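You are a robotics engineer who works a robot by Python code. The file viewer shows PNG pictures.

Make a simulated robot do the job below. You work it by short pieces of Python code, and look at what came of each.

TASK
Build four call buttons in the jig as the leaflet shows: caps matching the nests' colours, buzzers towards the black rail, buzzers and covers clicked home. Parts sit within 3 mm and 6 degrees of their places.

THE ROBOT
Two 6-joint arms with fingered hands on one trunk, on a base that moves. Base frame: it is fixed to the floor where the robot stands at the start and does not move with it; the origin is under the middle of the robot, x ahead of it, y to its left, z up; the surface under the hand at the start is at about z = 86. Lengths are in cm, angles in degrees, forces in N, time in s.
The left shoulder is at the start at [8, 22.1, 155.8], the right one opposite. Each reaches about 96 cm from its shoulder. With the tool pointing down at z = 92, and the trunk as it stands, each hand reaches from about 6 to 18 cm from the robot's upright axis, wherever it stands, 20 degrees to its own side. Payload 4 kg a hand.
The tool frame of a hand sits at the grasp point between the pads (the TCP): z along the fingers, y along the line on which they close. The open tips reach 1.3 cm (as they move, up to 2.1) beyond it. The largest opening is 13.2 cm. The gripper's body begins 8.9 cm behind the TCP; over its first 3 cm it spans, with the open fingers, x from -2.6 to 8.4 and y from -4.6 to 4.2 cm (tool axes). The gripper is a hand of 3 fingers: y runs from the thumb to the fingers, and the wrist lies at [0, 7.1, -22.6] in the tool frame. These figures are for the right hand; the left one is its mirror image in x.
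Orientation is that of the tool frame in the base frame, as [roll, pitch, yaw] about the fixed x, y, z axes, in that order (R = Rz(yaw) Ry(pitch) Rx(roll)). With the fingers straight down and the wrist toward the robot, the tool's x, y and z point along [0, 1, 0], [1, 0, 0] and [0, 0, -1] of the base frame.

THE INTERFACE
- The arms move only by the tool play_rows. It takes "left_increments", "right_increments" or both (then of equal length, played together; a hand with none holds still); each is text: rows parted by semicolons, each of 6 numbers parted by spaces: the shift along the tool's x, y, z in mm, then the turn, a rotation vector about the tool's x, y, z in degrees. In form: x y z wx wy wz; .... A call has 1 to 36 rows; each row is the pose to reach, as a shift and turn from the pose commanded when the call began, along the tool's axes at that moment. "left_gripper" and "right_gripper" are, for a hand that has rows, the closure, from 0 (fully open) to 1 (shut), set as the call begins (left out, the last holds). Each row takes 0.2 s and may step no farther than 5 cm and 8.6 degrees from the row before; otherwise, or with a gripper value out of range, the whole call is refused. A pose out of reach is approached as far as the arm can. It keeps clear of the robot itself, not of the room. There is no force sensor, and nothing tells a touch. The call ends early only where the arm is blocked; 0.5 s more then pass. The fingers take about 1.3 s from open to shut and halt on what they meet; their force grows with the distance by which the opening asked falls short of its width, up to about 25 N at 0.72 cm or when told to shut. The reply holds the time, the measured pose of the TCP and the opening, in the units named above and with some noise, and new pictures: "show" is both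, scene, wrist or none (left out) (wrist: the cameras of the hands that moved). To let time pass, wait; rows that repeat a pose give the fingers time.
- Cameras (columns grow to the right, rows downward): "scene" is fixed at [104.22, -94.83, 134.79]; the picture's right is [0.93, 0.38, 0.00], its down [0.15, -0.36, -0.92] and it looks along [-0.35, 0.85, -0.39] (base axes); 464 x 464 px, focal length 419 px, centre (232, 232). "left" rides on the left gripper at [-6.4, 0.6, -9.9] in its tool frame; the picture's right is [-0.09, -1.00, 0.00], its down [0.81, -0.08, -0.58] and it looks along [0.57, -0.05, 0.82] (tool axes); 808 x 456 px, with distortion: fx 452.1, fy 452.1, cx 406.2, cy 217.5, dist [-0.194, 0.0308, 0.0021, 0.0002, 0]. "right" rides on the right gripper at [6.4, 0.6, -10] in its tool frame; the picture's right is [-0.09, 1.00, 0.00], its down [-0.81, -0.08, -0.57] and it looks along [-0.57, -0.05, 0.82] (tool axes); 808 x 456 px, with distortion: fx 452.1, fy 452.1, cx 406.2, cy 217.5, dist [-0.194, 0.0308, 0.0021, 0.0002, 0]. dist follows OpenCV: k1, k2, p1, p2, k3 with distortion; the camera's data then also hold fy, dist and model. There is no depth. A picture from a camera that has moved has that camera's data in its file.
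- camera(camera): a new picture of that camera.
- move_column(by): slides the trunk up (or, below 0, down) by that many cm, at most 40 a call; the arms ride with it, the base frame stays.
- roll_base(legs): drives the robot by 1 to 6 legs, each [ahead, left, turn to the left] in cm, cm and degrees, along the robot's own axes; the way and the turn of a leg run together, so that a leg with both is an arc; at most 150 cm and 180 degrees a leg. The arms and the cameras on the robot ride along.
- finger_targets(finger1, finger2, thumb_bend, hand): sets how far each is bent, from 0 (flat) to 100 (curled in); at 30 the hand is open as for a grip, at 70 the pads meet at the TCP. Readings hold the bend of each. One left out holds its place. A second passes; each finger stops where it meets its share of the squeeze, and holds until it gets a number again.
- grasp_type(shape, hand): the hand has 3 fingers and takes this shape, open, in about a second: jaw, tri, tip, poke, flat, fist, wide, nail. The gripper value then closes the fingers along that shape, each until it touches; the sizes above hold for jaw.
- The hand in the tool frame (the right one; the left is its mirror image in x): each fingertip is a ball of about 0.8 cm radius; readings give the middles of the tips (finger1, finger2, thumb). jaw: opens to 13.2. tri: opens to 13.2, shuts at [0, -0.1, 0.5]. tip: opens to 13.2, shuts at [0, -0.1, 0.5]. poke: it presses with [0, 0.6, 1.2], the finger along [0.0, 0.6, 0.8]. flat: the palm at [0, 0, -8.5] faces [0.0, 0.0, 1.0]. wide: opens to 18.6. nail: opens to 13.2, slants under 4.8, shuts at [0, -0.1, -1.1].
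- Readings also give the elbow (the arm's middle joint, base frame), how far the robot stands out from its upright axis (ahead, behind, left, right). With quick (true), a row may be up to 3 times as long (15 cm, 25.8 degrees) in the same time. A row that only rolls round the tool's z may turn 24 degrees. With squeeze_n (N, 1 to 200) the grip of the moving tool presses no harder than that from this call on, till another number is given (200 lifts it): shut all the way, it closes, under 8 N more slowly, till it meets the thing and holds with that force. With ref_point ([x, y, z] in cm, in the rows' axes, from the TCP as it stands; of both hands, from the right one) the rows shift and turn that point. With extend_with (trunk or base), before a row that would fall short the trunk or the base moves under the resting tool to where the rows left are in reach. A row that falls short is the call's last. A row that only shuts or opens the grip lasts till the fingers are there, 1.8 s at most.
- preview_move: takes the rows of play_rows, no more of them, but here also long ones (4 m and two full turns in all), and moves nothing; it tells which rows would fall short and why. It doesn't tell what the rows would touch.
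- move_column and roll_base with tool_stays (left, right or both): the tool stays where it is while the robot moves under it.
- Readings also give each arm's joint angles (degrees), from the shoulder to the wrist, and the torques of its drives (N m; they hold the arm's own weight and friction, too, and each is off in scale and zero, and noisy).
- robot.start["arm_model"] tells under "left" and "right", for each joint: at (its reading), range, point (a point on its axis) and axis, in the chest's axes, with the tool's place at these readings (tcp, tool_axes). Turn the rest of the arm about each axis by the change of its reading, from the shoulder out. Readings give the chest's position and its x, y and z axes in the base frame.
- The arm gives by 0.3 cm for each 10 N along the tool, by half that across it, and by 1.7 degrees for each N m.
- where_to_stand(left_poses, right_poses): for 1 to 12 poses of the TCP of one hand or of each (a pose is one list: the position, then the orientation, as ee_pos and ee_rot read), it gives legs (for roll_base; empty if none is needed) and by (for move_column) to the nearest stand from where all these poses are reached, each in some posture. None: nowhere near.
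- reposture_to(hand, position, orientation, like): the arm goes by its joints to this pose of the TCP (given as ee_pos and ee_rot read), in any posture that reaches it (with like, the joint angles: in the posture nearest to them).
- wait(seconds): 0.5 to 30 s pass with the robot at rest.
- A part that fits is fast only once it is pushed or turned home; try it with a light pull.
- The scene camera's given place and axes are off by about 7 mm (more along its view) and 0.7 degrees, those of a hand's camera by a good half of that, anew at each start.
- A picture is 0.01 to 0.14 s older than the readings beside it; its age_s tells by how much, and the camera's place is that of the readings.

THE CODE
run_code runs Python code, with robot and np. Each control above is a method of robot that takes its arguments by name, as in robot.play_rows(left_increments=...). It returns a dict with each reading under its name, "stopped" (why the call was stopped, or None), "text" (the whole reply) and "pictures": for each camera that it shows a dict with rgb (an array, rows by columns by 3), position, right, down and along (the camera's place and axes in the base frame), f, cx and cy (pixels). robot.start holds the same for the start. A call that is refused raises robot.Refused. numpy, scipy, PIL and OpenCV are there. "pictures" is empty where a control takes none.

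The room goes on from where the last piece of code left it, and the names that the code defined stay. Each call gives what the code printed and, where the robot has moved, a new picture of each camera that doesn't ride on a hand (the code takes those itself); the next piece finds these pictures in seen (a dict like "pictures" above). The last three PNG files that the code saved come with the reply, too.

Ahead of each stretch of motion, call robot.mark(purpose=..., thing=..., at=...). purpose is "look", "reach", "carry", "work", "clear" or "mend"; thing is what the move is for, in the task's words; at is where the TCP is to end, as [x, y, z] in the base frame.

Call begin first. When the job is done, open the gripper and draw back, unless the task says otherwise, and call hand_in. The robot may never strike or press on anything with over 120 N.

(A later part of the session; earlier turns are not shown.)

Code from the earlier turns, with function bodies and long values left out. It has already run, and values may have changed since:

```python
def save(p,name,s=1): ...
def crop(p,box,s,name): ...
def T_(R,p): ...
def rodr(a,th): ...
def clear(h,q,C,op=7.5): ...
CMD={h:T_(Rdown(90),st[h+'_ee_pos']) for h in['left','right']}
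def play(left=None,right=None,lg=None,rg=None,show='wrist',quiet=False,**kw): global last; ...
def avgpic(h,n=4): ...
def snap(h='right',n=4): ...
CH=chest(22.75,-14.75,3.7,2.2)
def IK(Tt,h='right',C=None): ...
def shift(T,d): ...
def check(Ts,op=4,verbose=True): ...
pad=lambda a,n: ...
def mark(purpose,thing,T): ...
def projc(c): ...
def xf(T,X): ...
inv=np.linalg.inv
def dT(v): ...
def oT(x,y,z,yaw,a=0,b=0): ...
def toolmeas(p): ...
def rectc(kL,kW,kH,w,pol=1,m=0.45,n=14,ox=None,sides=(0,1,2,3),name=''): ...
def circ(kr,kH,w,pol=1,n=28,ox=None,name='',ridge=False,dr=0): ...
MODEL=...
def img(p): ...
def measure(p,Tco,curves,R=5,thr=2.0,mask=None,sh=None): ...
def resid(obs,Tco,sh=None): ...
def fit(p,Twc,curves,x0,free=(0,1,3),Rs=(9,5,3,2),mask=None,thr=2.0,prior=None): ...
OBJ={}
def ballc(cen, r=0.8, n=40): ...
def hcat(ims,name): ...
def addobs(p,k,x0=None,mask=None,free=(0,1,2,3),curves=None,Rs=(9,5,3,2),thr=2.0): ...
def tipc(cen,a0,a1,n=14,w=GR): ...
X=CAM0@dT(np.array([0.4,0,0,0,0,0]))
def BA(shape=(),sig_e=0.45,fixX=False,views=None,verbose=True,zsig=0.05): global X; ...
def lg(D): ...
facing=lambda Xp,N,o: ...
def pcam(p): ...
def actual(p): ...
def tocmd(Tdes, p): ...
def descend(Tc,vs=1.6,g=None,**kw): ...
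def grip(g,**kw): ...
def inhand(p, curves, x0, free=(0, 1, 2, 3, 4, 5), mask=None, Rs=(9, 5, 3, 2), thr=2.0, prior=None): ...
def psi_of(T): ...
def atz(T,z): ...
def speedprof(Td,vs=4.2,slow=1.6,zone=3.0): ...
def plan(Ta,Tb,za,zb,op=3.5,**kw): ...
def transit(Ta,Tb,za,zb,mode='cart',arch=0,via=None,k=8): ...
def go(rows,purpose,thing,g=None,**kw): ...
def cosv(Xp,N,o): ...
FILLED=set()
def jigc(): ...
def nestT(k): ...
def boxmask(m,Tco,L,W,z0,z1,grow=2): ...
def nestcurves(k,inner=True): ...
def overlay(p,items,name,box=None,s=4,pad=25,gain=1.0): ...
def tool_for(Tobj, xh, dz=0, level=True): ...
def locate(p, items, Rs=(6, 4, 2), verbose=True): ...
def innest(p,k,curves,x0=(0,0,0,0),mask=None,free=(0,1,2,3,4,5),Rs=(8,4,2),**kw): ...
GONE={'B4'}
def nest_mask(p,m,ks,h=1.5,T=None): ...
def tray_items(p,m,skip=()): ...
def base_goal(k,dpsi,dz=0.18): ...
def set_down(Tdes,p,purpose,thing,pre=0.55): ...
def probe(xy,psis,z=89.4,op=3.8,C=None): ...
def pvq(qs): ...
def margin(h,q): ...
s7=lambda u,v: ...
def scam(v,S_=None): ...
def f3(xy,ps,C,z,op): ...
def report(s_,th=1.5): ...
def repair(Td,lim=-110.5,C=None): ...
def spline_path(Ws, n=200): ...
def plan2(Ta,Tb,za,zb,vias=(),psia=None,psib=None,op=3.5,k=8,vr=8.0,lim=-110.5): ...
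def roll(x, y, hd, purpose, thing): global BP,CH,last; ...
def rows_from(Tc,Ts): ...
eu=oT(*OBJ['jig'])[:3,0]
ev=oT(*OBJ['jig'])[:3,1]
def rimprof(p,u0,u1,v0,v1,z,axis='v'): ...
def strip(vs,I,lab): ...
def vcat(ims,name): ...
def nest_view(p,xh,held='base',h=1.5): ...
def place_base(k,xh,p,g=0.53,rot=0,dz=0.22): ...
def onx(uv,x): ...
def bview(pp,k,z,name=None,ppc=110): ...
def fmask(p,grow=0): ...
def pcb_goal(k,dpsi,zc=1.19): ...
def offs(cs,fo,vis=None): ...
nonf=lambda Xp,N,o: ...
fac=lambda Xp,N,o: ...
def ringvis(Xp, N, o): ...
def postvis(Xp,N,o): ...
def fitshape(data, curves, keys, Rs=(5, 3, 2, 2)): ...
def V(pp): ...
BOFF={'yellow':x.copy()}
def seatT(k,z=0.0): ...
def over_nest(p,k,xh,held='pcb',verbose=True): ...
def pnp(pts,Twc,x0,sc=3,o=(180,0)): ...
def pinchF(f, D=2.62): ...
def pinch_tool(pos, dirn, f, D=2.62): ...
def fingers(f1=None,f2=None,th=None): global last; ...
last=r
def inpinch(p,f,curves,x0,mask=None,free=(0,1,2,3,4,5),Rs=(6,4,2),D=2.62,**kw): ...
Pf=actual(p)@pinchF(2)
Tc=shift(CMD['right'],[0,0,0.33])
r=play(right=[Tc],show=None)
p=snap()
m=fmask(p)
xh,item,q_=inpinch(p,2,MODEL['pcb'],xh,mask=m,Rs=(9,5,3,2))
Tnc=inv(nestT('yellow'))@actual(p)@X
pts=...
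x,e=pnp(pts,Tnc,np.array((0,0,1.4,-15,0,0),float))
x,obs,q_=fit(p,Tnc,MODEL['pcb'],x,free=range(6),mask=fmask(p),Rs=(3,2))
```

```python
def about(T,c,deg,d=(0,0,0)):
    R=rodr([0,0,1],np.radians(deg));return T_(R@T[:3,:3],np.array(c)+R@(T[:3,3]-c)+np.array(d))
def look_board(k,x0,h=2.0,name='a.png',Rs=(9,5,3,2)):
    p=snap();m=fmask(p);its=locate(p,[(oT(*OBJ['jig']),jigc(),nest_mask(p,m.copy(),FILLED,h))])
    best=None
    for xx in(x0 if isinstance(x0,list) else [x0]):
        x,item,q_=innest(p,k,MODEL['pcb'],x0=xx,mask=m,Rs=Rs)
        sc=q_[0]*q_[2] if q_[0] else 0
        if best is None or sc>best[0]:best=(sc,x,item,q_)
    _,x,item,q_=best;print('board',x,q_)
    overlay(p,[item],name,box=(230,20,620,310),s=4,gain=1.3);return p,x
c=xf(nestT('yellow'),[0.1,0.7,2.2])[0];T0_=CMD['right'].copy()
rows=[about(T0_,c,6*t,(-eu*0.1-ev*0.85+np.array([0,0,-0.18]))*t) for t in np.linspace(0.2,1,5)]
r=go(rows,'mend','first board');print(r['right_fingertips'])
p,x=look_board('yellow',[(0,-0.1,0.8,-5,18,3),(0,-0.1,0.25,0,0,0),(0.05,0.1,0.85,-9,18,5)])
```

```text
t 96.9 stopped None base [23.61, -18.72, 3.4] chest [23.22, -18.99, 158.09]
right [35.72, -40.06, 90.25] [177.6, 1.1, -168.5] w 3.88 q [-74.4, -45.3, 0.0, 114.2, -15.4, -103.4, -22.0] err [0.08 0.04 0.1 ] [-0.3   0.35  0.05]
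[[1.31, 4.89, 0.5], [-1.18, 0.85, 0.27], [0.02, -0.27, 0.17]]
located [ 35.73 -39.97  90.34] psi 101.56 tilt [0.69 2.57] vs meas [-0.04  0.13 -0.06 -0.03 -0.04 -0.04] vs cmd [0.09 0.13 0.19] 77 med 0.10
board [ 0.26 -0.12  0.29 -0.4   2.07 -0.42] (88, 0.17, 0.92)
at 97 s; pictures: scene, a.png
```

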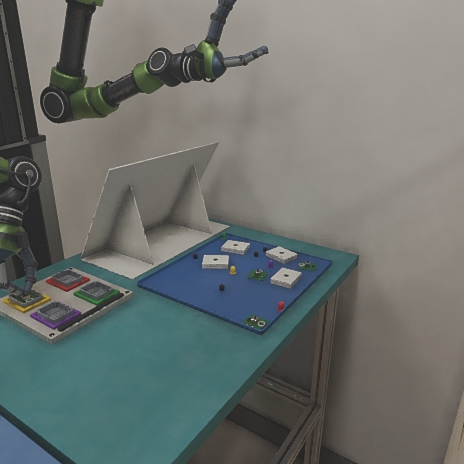

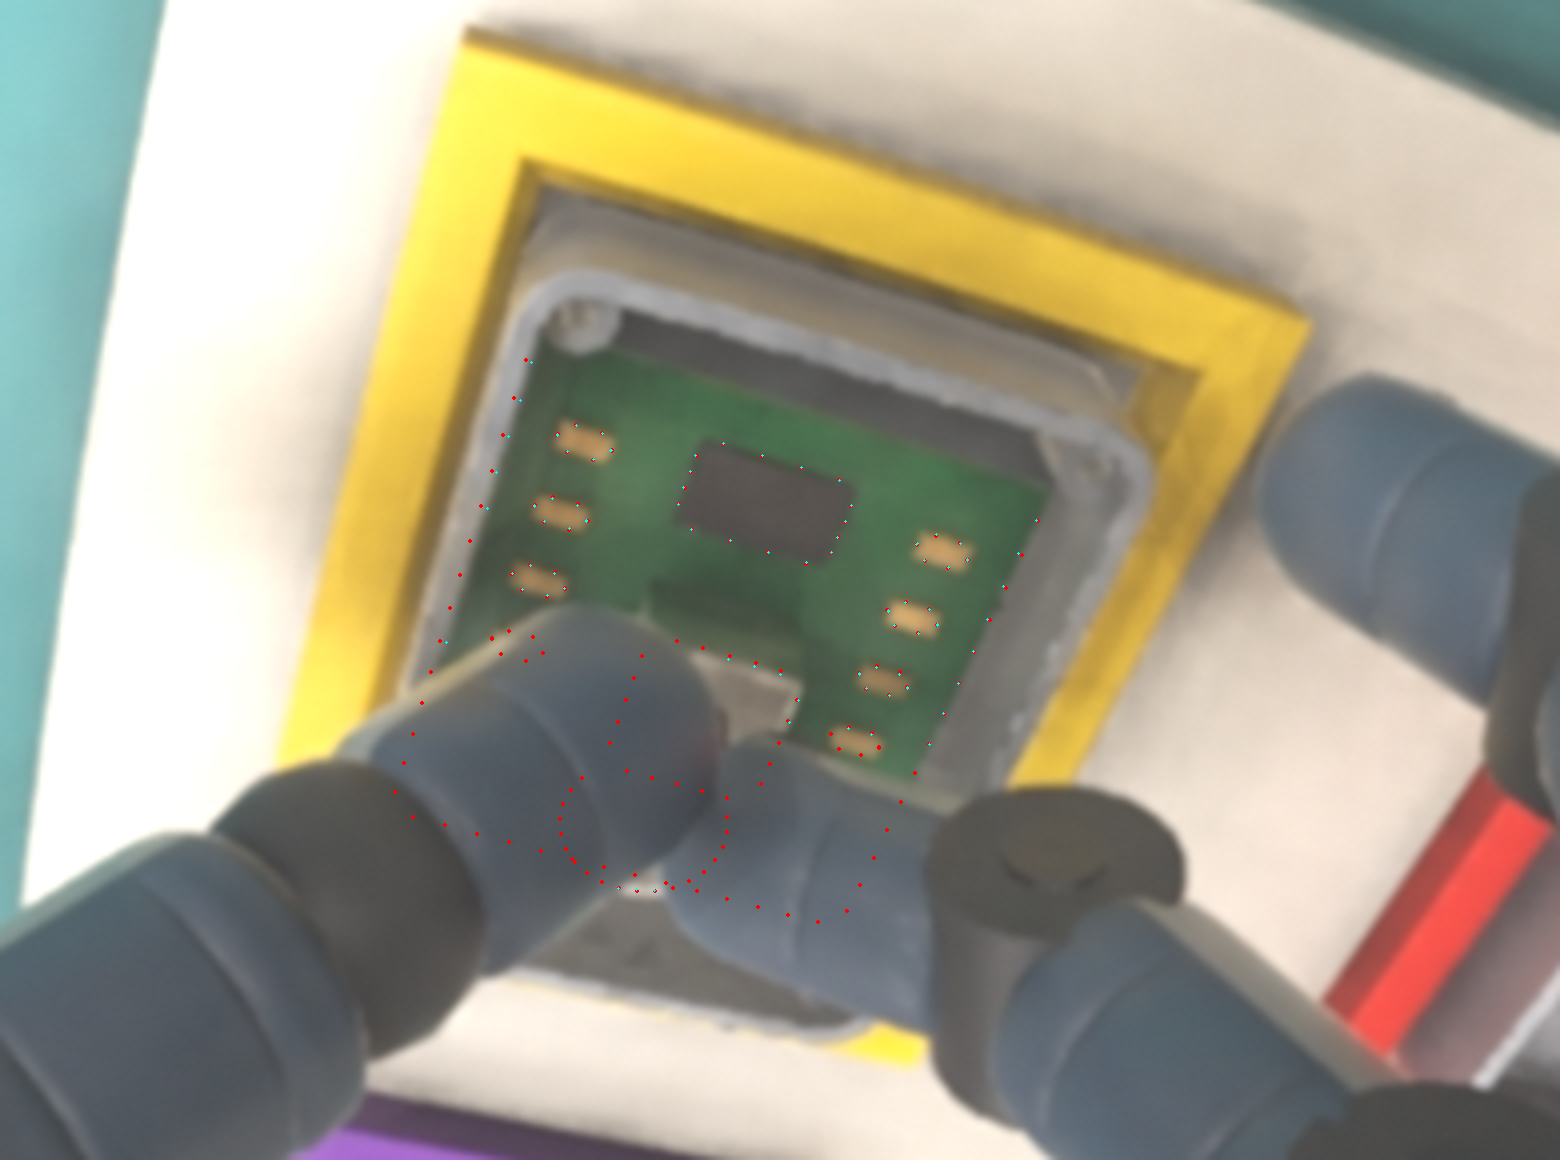

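```python
m=fmask(p);x,item,q_=innest(p,'yellow',MODEL['pcb'],x0=(0.28,-0.12,0.25,0,0,0),mask=m,free=(0,1,3),Rs=(4,2));print(x,q_)
xb,itb,q_=innest(p,'yellow',MODEL['base2'],x0=[0,-0.09,0.05,0],mask=m,free=(0,1,3),Rs=(4,3,2));print('shell',xb,q_)
N_=nestT('yellow');tp=np.array(last['right_fingertips']);f2=xf(inv(N_)@actual(p),tp[1])[0];print(xf(inv(N_)@actual(p),tp))
def nshift(T,N_,d): return shift(T,N_[:3,:3]@np.array(d,float))
T0_=CMD['right'].copy();zc=2.1
way=[(0.95,0.1,f2[2]+0.05),(1.5,x[1],f2[2]-0.1),(1.5,x[1],zc),(1.2,x[1],zc),(0.93,x[1],zc)]
rows=[nshift(T0_,N_,np.array(w)-f2) for w in way]
r=go(rows,'mend','first board');print(r['right_fingertips'])
p,x=look_board('yellow',[(0,-0.1,0.25,0,0,0),(0.25,-0.1,0.25,0,0,0)]);print(xf(inv(N_)@actual(p),last['right_fingertips']))
print(innest(p,'yellow',MODEL['pcb'],x0=(x[0],x[1],0.25,x[3],0,0),mask=fmask(p),free=(0,1,3),Rs=(4,2))[::2])
```

```text
[ 0.28 -0.12  0.25 -1.34  0.    0.  ] (93, 0.41, 0.85)
shell [ 0.1  -0.05  0.05  0.1   0.    0.  ] (60, 0.33, 0.72)
[[-3.57  3.09  2.46]
 [ 0.33  0.37  2.58]
 [-0.32 -1.14  2.61]]
t 98.6 stopped None base [23.62, -18.72, 3.4] chest [23.21, -19.01, 158.09]
right [36.07, -40.68, 89.87] [177.6, 1.2, -168.5] w 3.85 q [-69.5, -45.7, 0.0, 113.5, -18.1, -101.1, -26.1] err [-0.05  0.03  0.19] [-0.3   0.25  0.05]
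[[1.31, 4.89, 0.5], [-1.18, 0.85, 0.27], [0.02, -0.32, 0.16]]
located [ 36.15 -40.58  89.94] psi 101.49 tilt [0.77 2.54] vs meas [-0.04  0.07  0.01  0.02 -0.03  0.03] vs cmd [0.03 0.13 0.26] 87 med 0.10
board [-0.02 -0.1   0.25 -0.09 -0.65 -0.21] (100, 0.19, 0.96)
[[-3.02  2.59  2.06]
 [ 0.87 -0.13  2.18]
 [ 0.24 -1.68  2.21]]
(array([-0.02, -0.1 ,  0.25,  0.14,  0.  ,  0.  ]), (101, 0.18, 0.92))
at 99 s; pictures: scene, a.png
```

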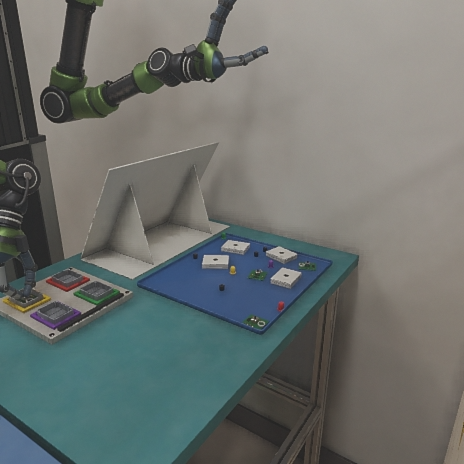

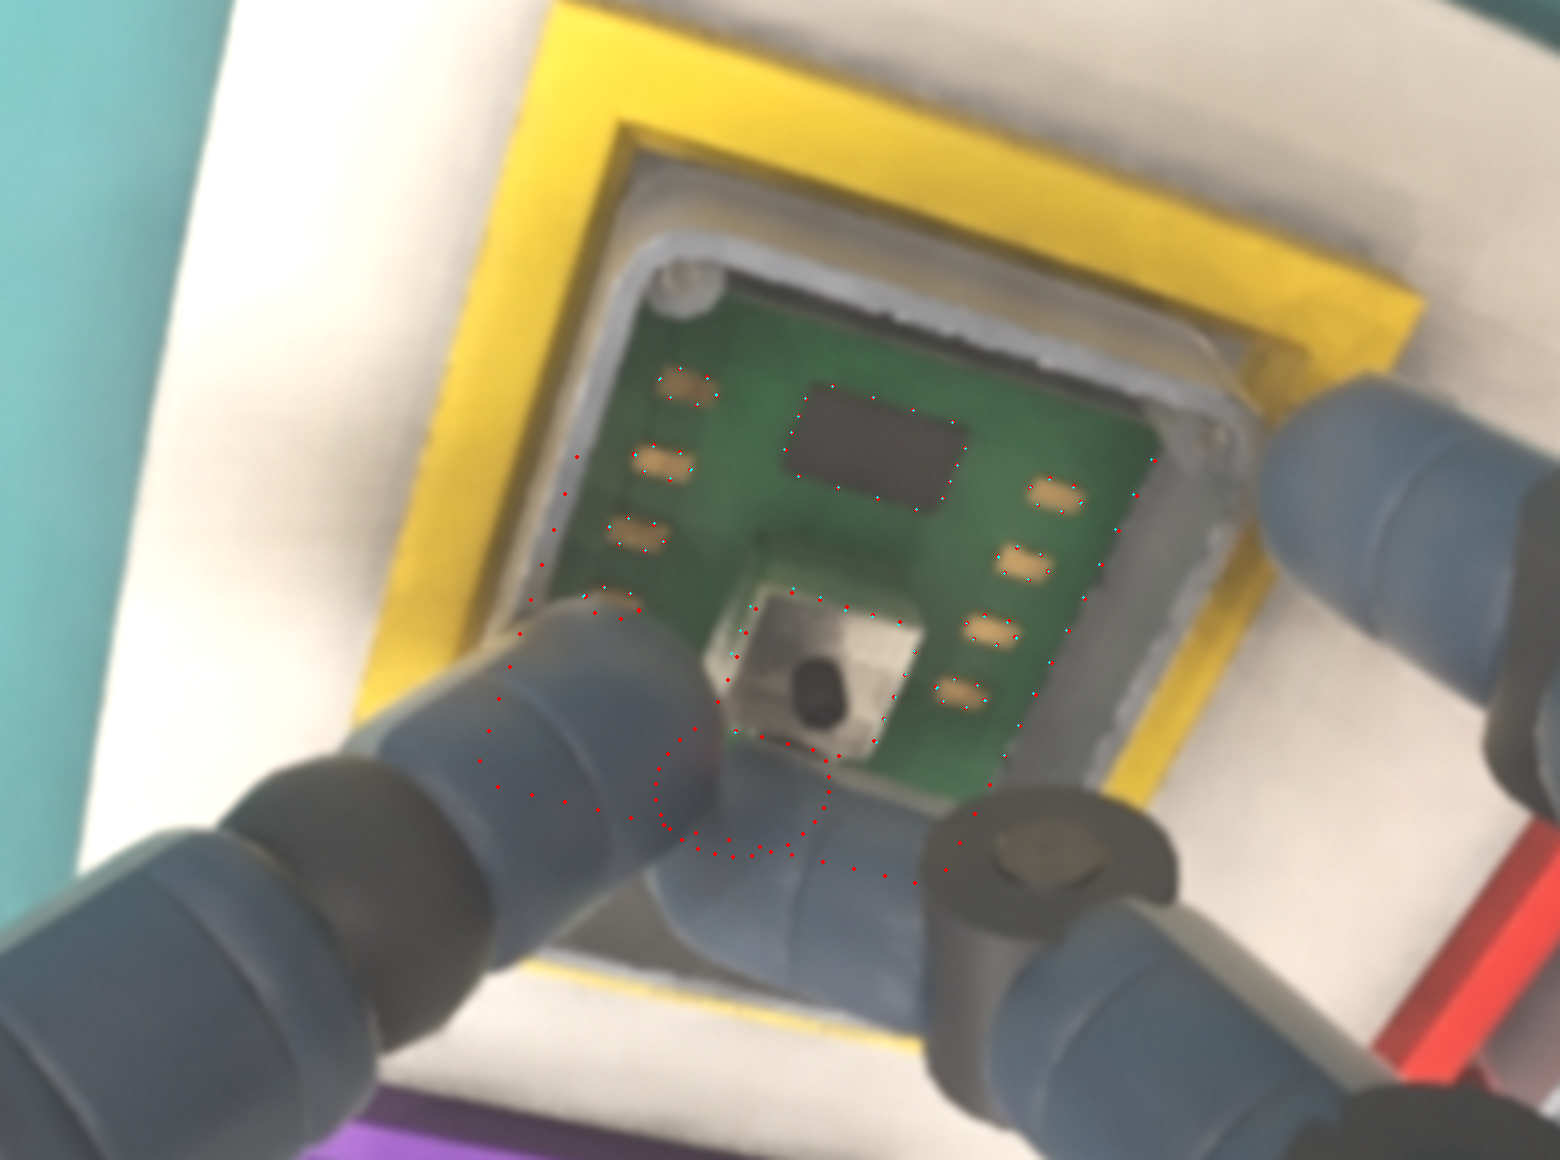

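```python
PCBS={'yellow':np.array([-0.02,-0.1,0.25,0.1,0,0])}
for k in('P2','P3'):OBJ[k][2]=86.59
def pcb_pinch(k,dd,f,zc=1.1): return pinch_tool([*OBJ[k][:2],OBJ[k][2]+zc],OBJ[k][3]+dd,f)
G=pcb_pinch('P3',90,1);Tn=pinch_tool(xf(nestT('purple'),[0,0,1.9])[0],OBJ['jig'][3]+90,1)
for T in(G,shift(G,[0,0,3.5]),Tn,shift(Tn,[0,0,2.5])):q=IK(T);print(psi_of(T),q.round(),margin('right',q),clear('right',q,CH,3))
Tb=shift(G,[0,-0.25,2.2-0.15])
rows,ok=plan2(CMD['right'],Tb,92.5,92.5,op=2.5,vias=[(55,-35,93,120),(70,-20,93,145)]);assert ok
T1=rows[:2];rest=rows[2:]
r=go(rows,'reach','second board',squeeze_n=12)
fingers(65,45,65)
p=snap();m=fmask(p);its=locate(p,tray_items(p,m));save(p,'right.png',2)
```

```text
155.90157298220336 [-38.  36.   0.  27. -43. -55. -91.] 8.379296207809174 9.153566457318131
155.90157298220336 [ -38.   29.    0.   45.  -39.  -64. -100.] 14.208510776838994 7.903562192942387
50.63090150295595 [  -7.  -28.    0.  106.  -24. -108.  -42.] 6.837235629622924 9.950168337045
50.63090150295595 [  -7.  -29.    0.  111.  -24. -112.  -44.] 3.30214466324 10.10319617587223
rows 17 joint margin 12.6 stand clear 3.9 max dq [16.  7.  0. 10.  8.  6. 18.] tilt 3 
 low z [89.3 91.2 91.4 91.5 91.6 91.7 91.7 91.7 91.7 91.7 91.7 91.7 91.6 91.4 91.2 89.7 88.9] 
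 q end [-38.  31.   0.  40. -40. -61. -97.]
t 103.3 stopped None base [23.61, -18.72, 3.4] chest [23.48, -18.75, 158.04]
right [77.76, -8.08, 90.37] [177.4, -1.3, -113.9] w 3.84 q [-38.0, 29.2, 0.0, 43.1, -39.3, -62.3, -99.1] err [-0.08 -0.22  0.2 ] [-0.36  0.16 -0.15]
tips [[1.13, 2.37, 0.6], [-1.22, 3.33, 0.67], [0.03, -1.74, 0.44]] [60.0, 54.0, 65.0] t 104.7
located [77.66 -8.01 90.39] psi 156.04 tilt [-2.87 -0.11] vs meas [ 0.04  0.15 -0.03  0.01 -0.02 -0.01] vs cmd [-0.17 -0.15  0.22] 151 med 0.19
at 105 s; pictures: scene, right.png
```

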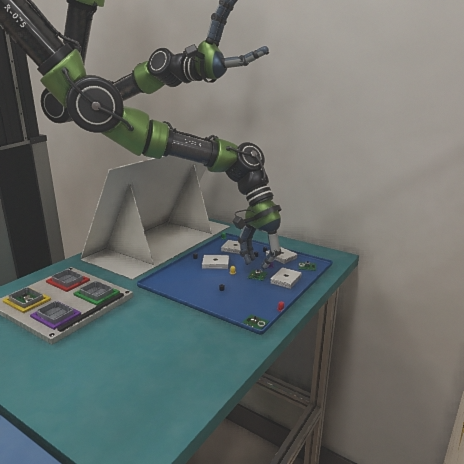

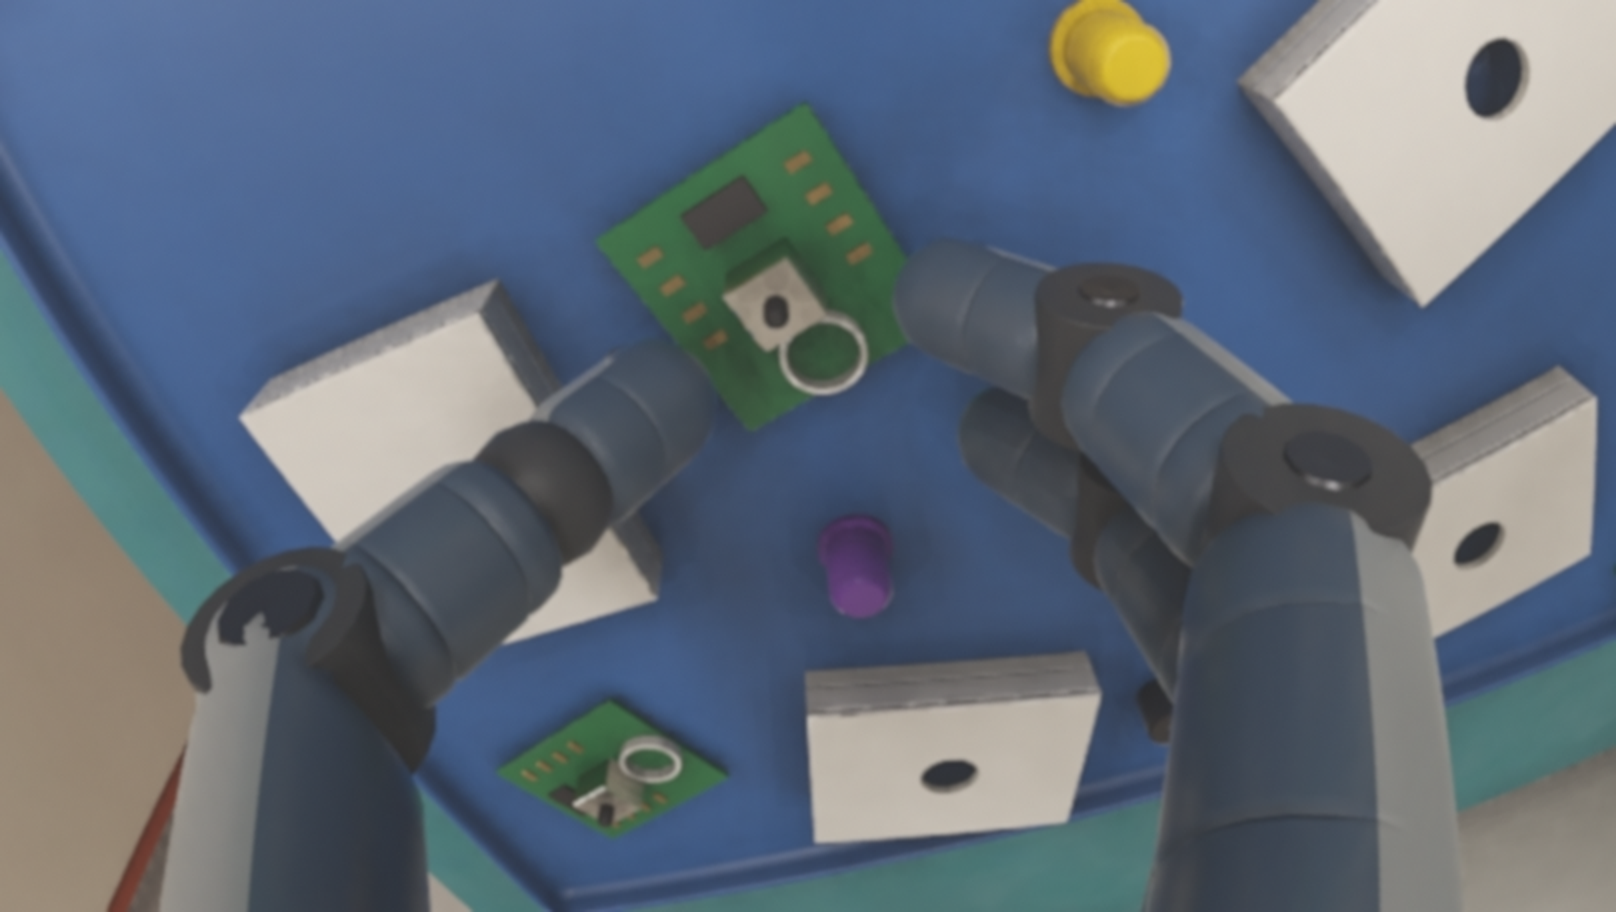

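```python
pP3=p
xw,item,q_=fit(p,V(p),MODEL['pcb'],OBJ['P3'][:4],free=(0,1,2,3),mask=m,Rs=(4,2));print(xw,q_,OBJ['P3'])
G=pinch_tool([*xw[:2],xw[2]+1.08],xw[3]+90,1)
set_down(G,p,'reach','second board',pre=0.7);print(last['right_fingertips'],last['right_bend'])
p=snap();m=fmask(p);xh,item,q_=inpinch(p,1,MODEL['pcb'],(0,0,-1.1,0),mask=m,Rs=(9,5,3,2));print(xh,q_)
overlay(p,[item],'a.png',box=(230,20,620,310),s=4,gain=1.3)
```

```text
[77.6  -8.17 86.58 93.18  0.    0.  ] (151, 0.17, 0.99) [77.6  -8.17 86.59 93.18  0.    0.  ]
t 106.3 stopped None base [23.61, -18.72, 3.4] chest [23.39, -18.67, 158.09]
right [78.12, -7.23, 88.27] [178.3, -1.3, -114.0] w 1.94 q [-38.6, 35.4, 0.0, 27.9, -44.0, -55.9, -91.0] err [0.11 0.23 0.4 ] [ 0.19  0.27 -0.2 ]
[[1.18, 1.66, 0.5], [-1.16, 4.92, 0.53], [0.03, -1.74, 0.44]] [65.0, 45.0, 65.0]
[-0.09  0.11 -1.15  0.1   2.37 -0.35] (118, 0.19, 0.99)
at 106 s; pictures: scene, a.png
```

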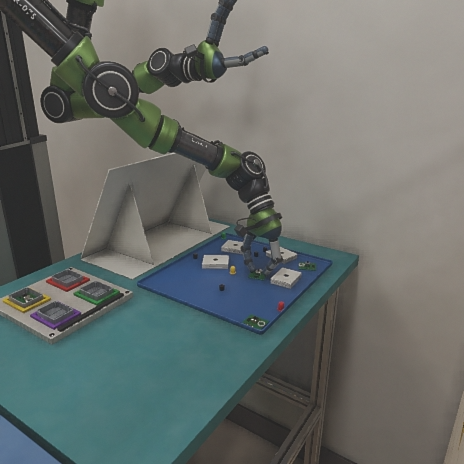

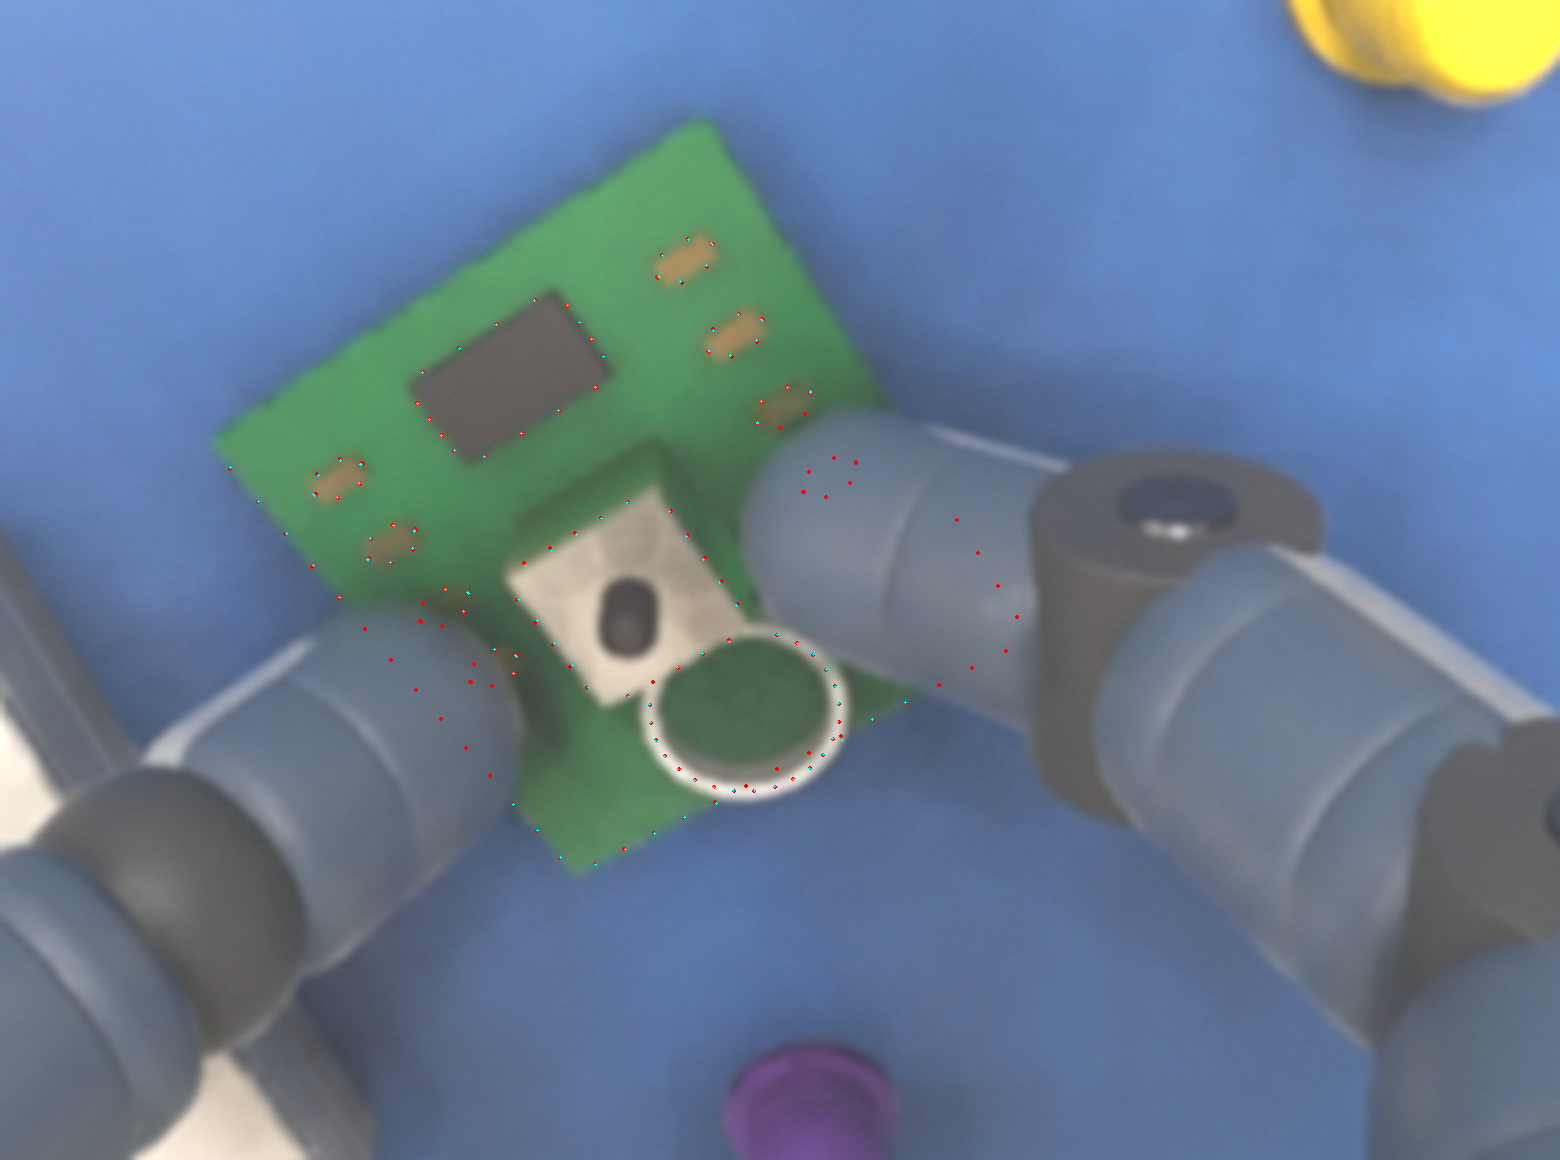

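```python
mark('reach','second board',CMD['right'])
fingers(68.6,None,68.6)
p=snap();m=fmask(p);xh,item,q_=inpinch(p,1,MODEL['pcb'],xh,mask=m,Rs=(6,4,2));print(xh,q_)
a=overlay(p,[item],None,box=(280,40,540,260),s=3,gain=1.3)
T0_=CMD['right'].copy();rows=[shift(T0_,[0,0,z]) for z in[0.4,1.0,1.7,2.3]]
mark('carry','second board to the purple nest',rows[-1]);r=play(right=rows,show=None);print(r['right_fingertips'],r['right_bend'])
p=snap();m=fmask(p);xh,item,q_=inpinch(p,1,MODEL['pcb'],xh,mask=m,Rs=(6,4,2));print(xh,q_)
b=overlay(p,[item],None,box=(280,40,540,260),s=3,gain=1.3);hcat([a,b],'a.png')
```

```text
tips [[1.2, 0.98, 0.53], [-1.16, 4.92, 0.53], [0.08, -1.31, 0.34]] [69.0, 45.0, 67.0] t 107.5
[-0.25 -0.13 -1.14  0.32  1.13 -0.23] (102, 0.22, 0.95)
t 108.9 stopped None base [23.62, -18.72, 3.4] chest [23.51, -18.75, 158.07]
right [78.11, -7.23, 90.37] [178.0, -1.3, -114.0] w 1.29 q [-38.6, 31.0, 0.0, 39.9, -40.6, -61.5, -97.1] err [0.1  0.23 0.2 ] [-0.11  0.27 -0.2 ]
[[1.19, 1.13, 0.56], [-1.16, 4.92, 0.53], [-0.03, -1.5, 0.48]] [68.0, 45.0, 66.0]
[-0.22 -0.16 -1.27 -3.35  1.71 -2.54] (107, 0.18, 0.95)
at 109 s; pictures: scene, a.png
```

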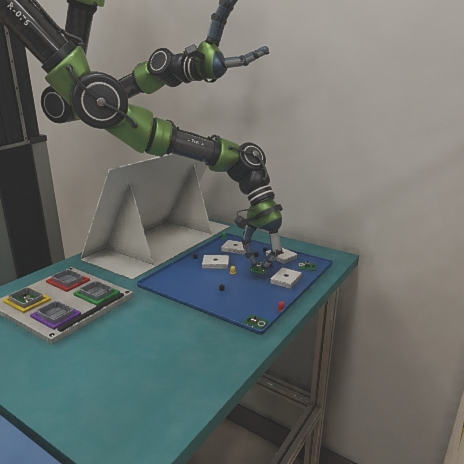

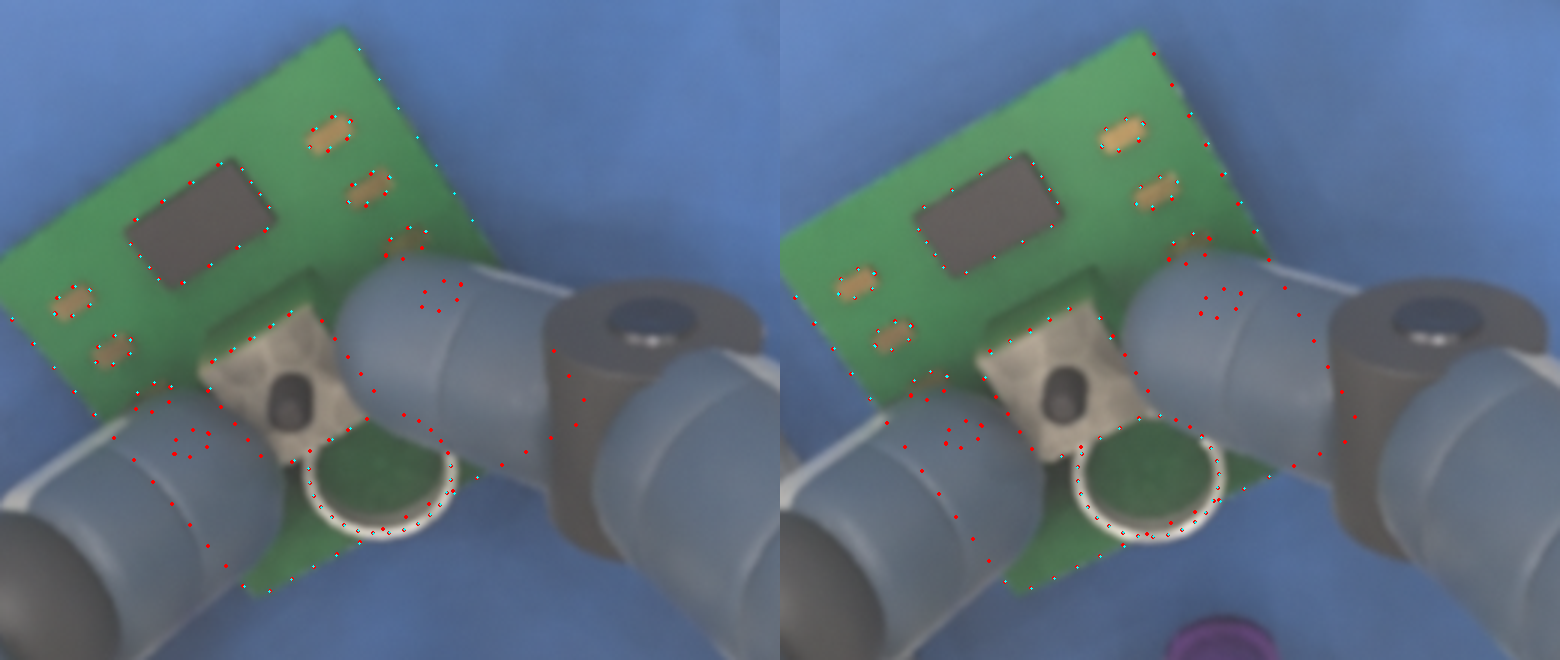

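```python
GONE.add('P3');xh0=xh.copy()
def tool_pinch_for(To,xh,f,dz=0,D=2.62): return shift(To,[0,0,dz])@inv(oT(*xh[:4]))@inv(pinchF(f,D))
BOFF['purple']=np.array([0.1,-0.04,0.06,0,0,0])
To=nestT('purple')@oT(BOFF['purple'][0],BOFF['purple'][1],0.25,0)
Tb=shift(tool_pinch_for(To,xh,1,1.65),-np.array([0.03,0.12,0.2]));print(Tb[:3,3],psi_of(Tb))
Tm=atz(about(CMD['right'],CMD['right'][:3,3],-45,[-12,-19,0]),90.6)
rows,ok=plan2(CMD['right'],Tm,90.3,90.6,op=2,vr=7);assert ok
r=go(rows,'carry','second board to the purple nest');print(r['right_fingertips'],r['right_bend'])
p=snap();m=fmask(p);xh,item,q_=inpinch(p,1,MODEL['pcb'],xh,mask=m,Rs=(8,5,3,2));print(xh,q_)
overlay(p,[item],'a.png',box=(230,20,620,310),s=3,gain=1.3)
```

```text
[ 46.9  -41.68  90.95] 53.97644391732708
rows 9 joint margin 13.2 stand clear 3.9 max dq [2. 5. 0. 8. 1. 6. 3.] tilt 2 
 low z [89.  89.1 89.1 89.2 89.2 89.3 89.3 89.3 89.3] 
 q end [-29.   0.   0.  84. -37. -93. -78.]
t 111.2 stopped None base [23.61, -18.72, 3.4] chest [23.41, -18.83, 158.28]
right [66.08, -26.48, 90.76] [177.8, -1.0, -159.2] w 1.14 q [-28.6, -0.6, 0.0, 85.2, -36.8, -93.4, -78.3] err [ 0.07 -0.02  0.16] [-0.31 -0.04 -0.01]
[[1.15, 1.21, 0.55], [-1.16, 4.92, 0.53], [-0.08, -1.31, 0.34]] [68.0, 45.0, 68.0]
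[ -0.8    0.55   0.18 -18.51  -0.78   0.56] (6, 0.05, 1.0)
at 111 s; pictures: scene, a.png
```

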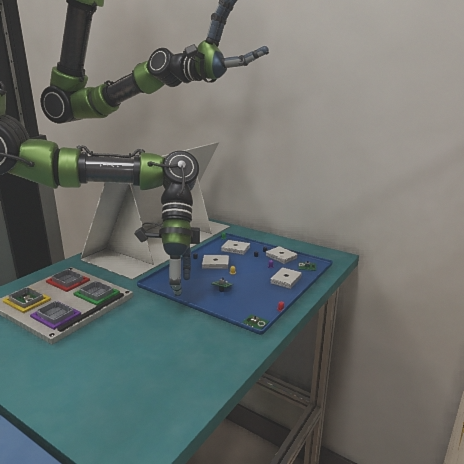

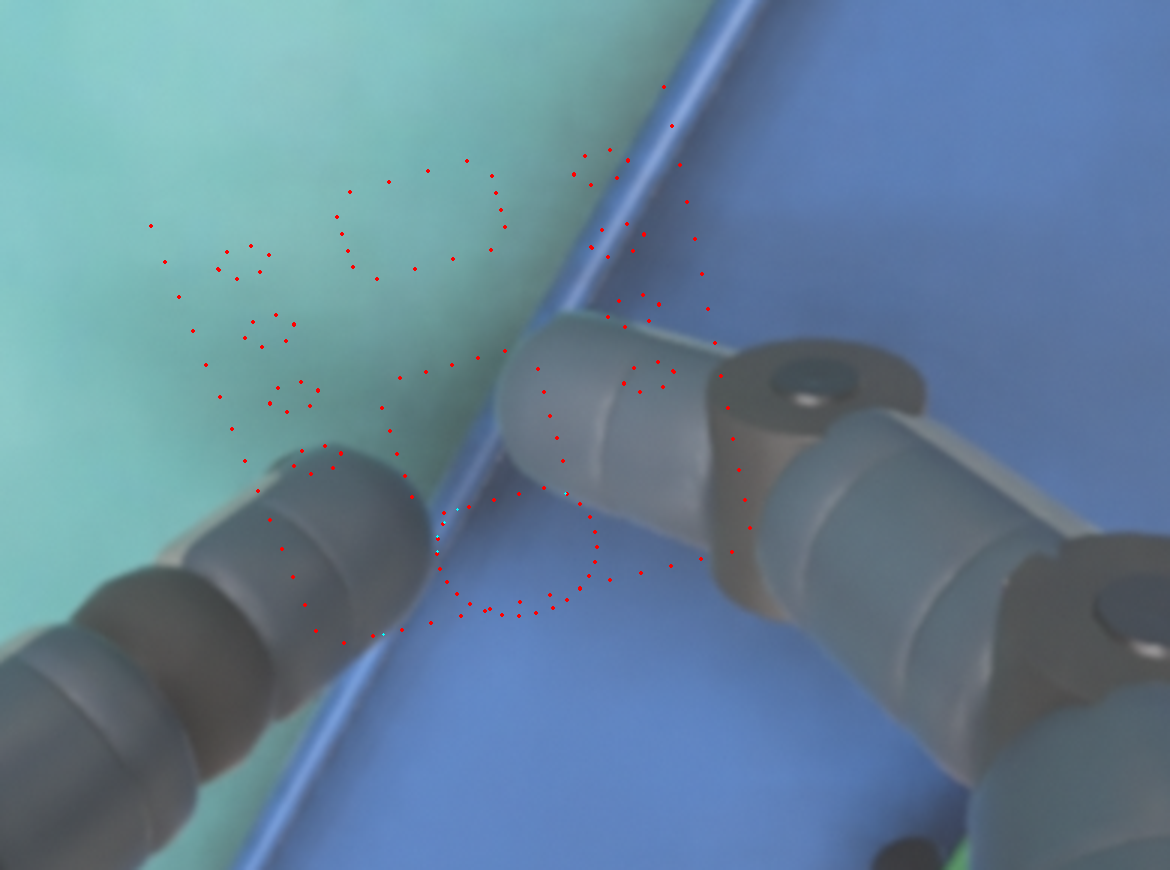

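```python
save(p,'right.png',2);S4=avgpic('scene',8);crop(S4,(190,255,270,315),14,'b.png')
crop(p,(440,270,620,456),6,'a.png')
```

```text
at 111 s; pictures: right.png, b.png, a.png
```

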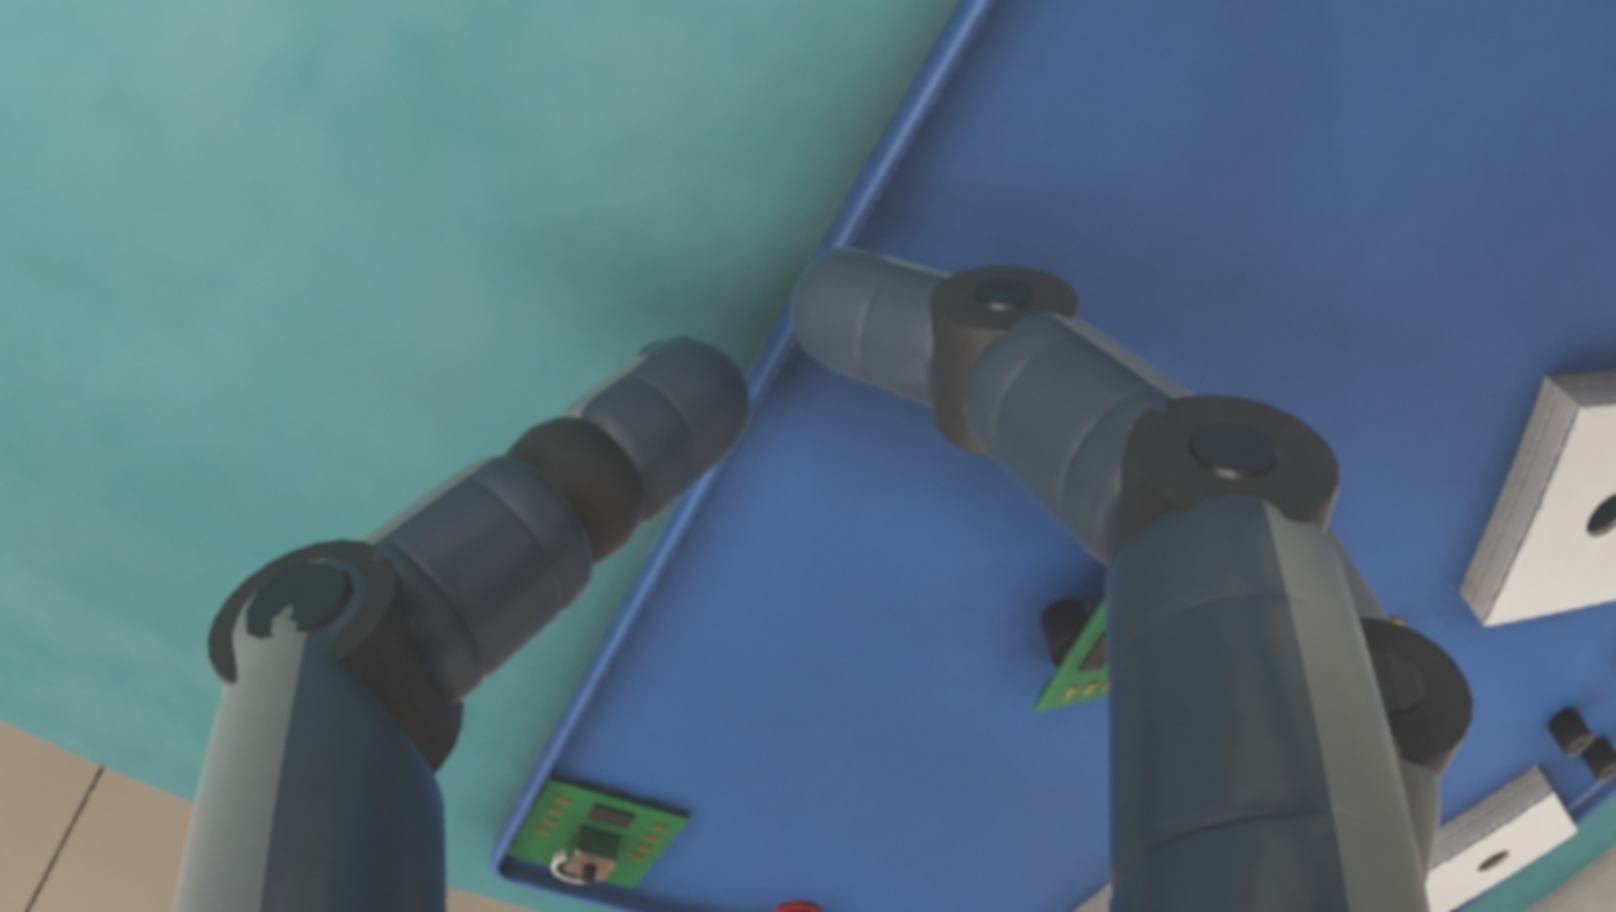

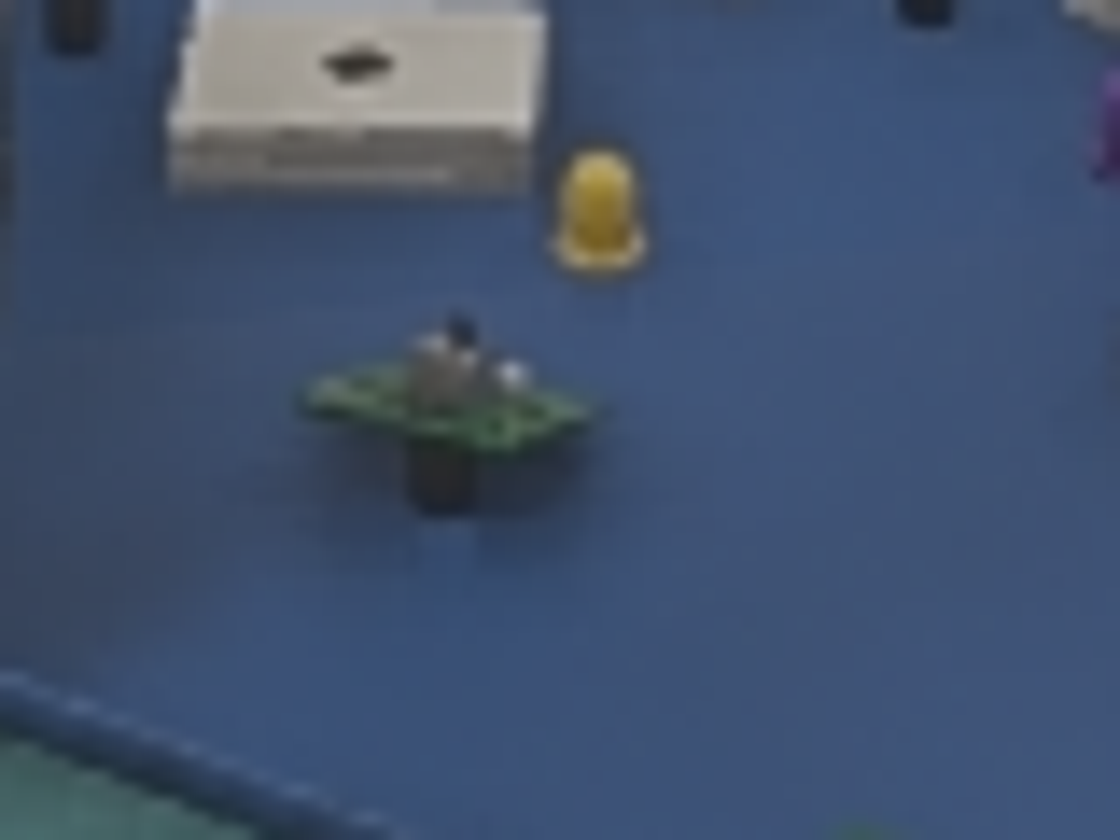

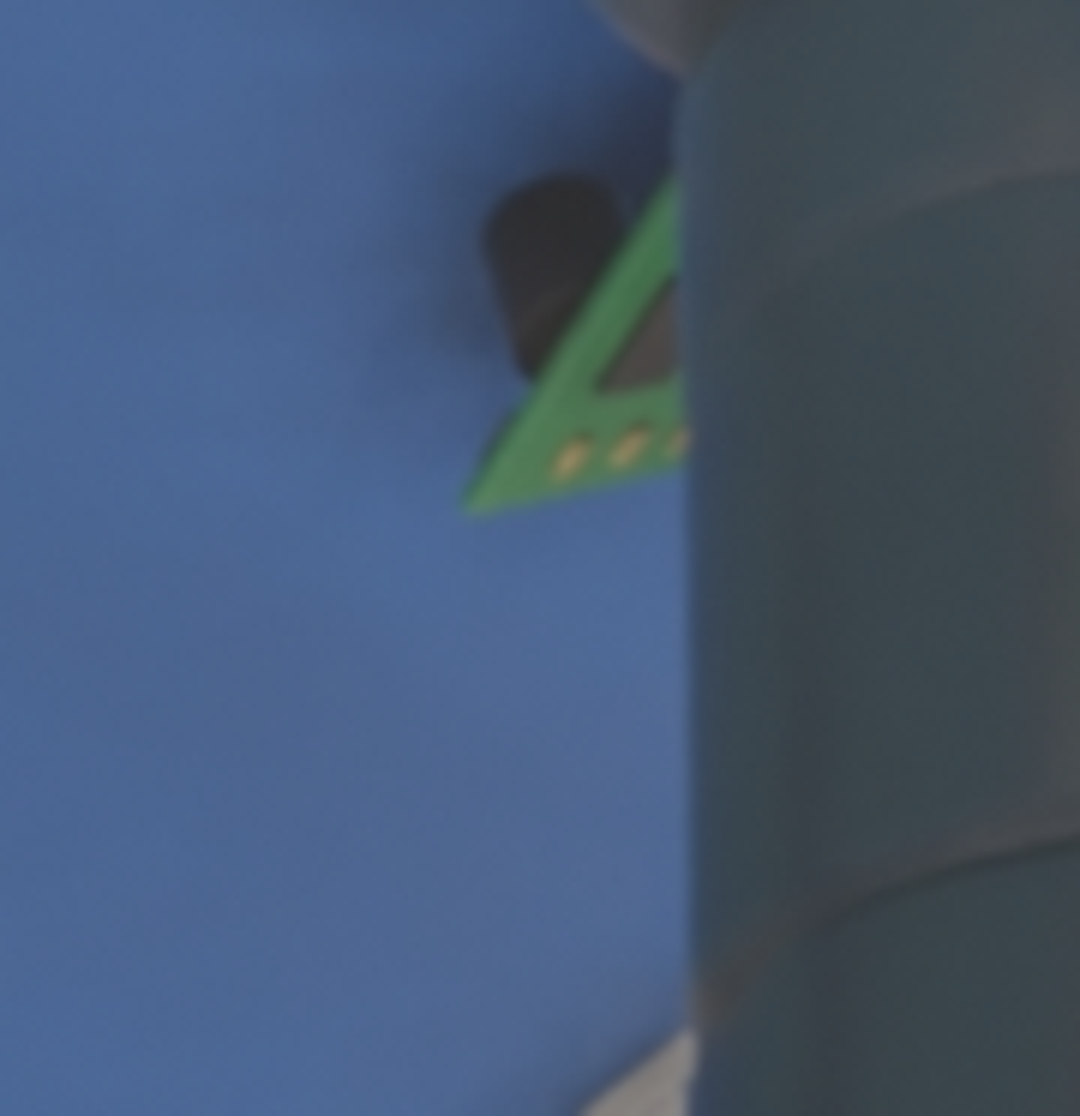

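```python
import inspect
p=snap();save(p,'a.png',1.5)
```

```text
at 111 s; pictures: a.png
```

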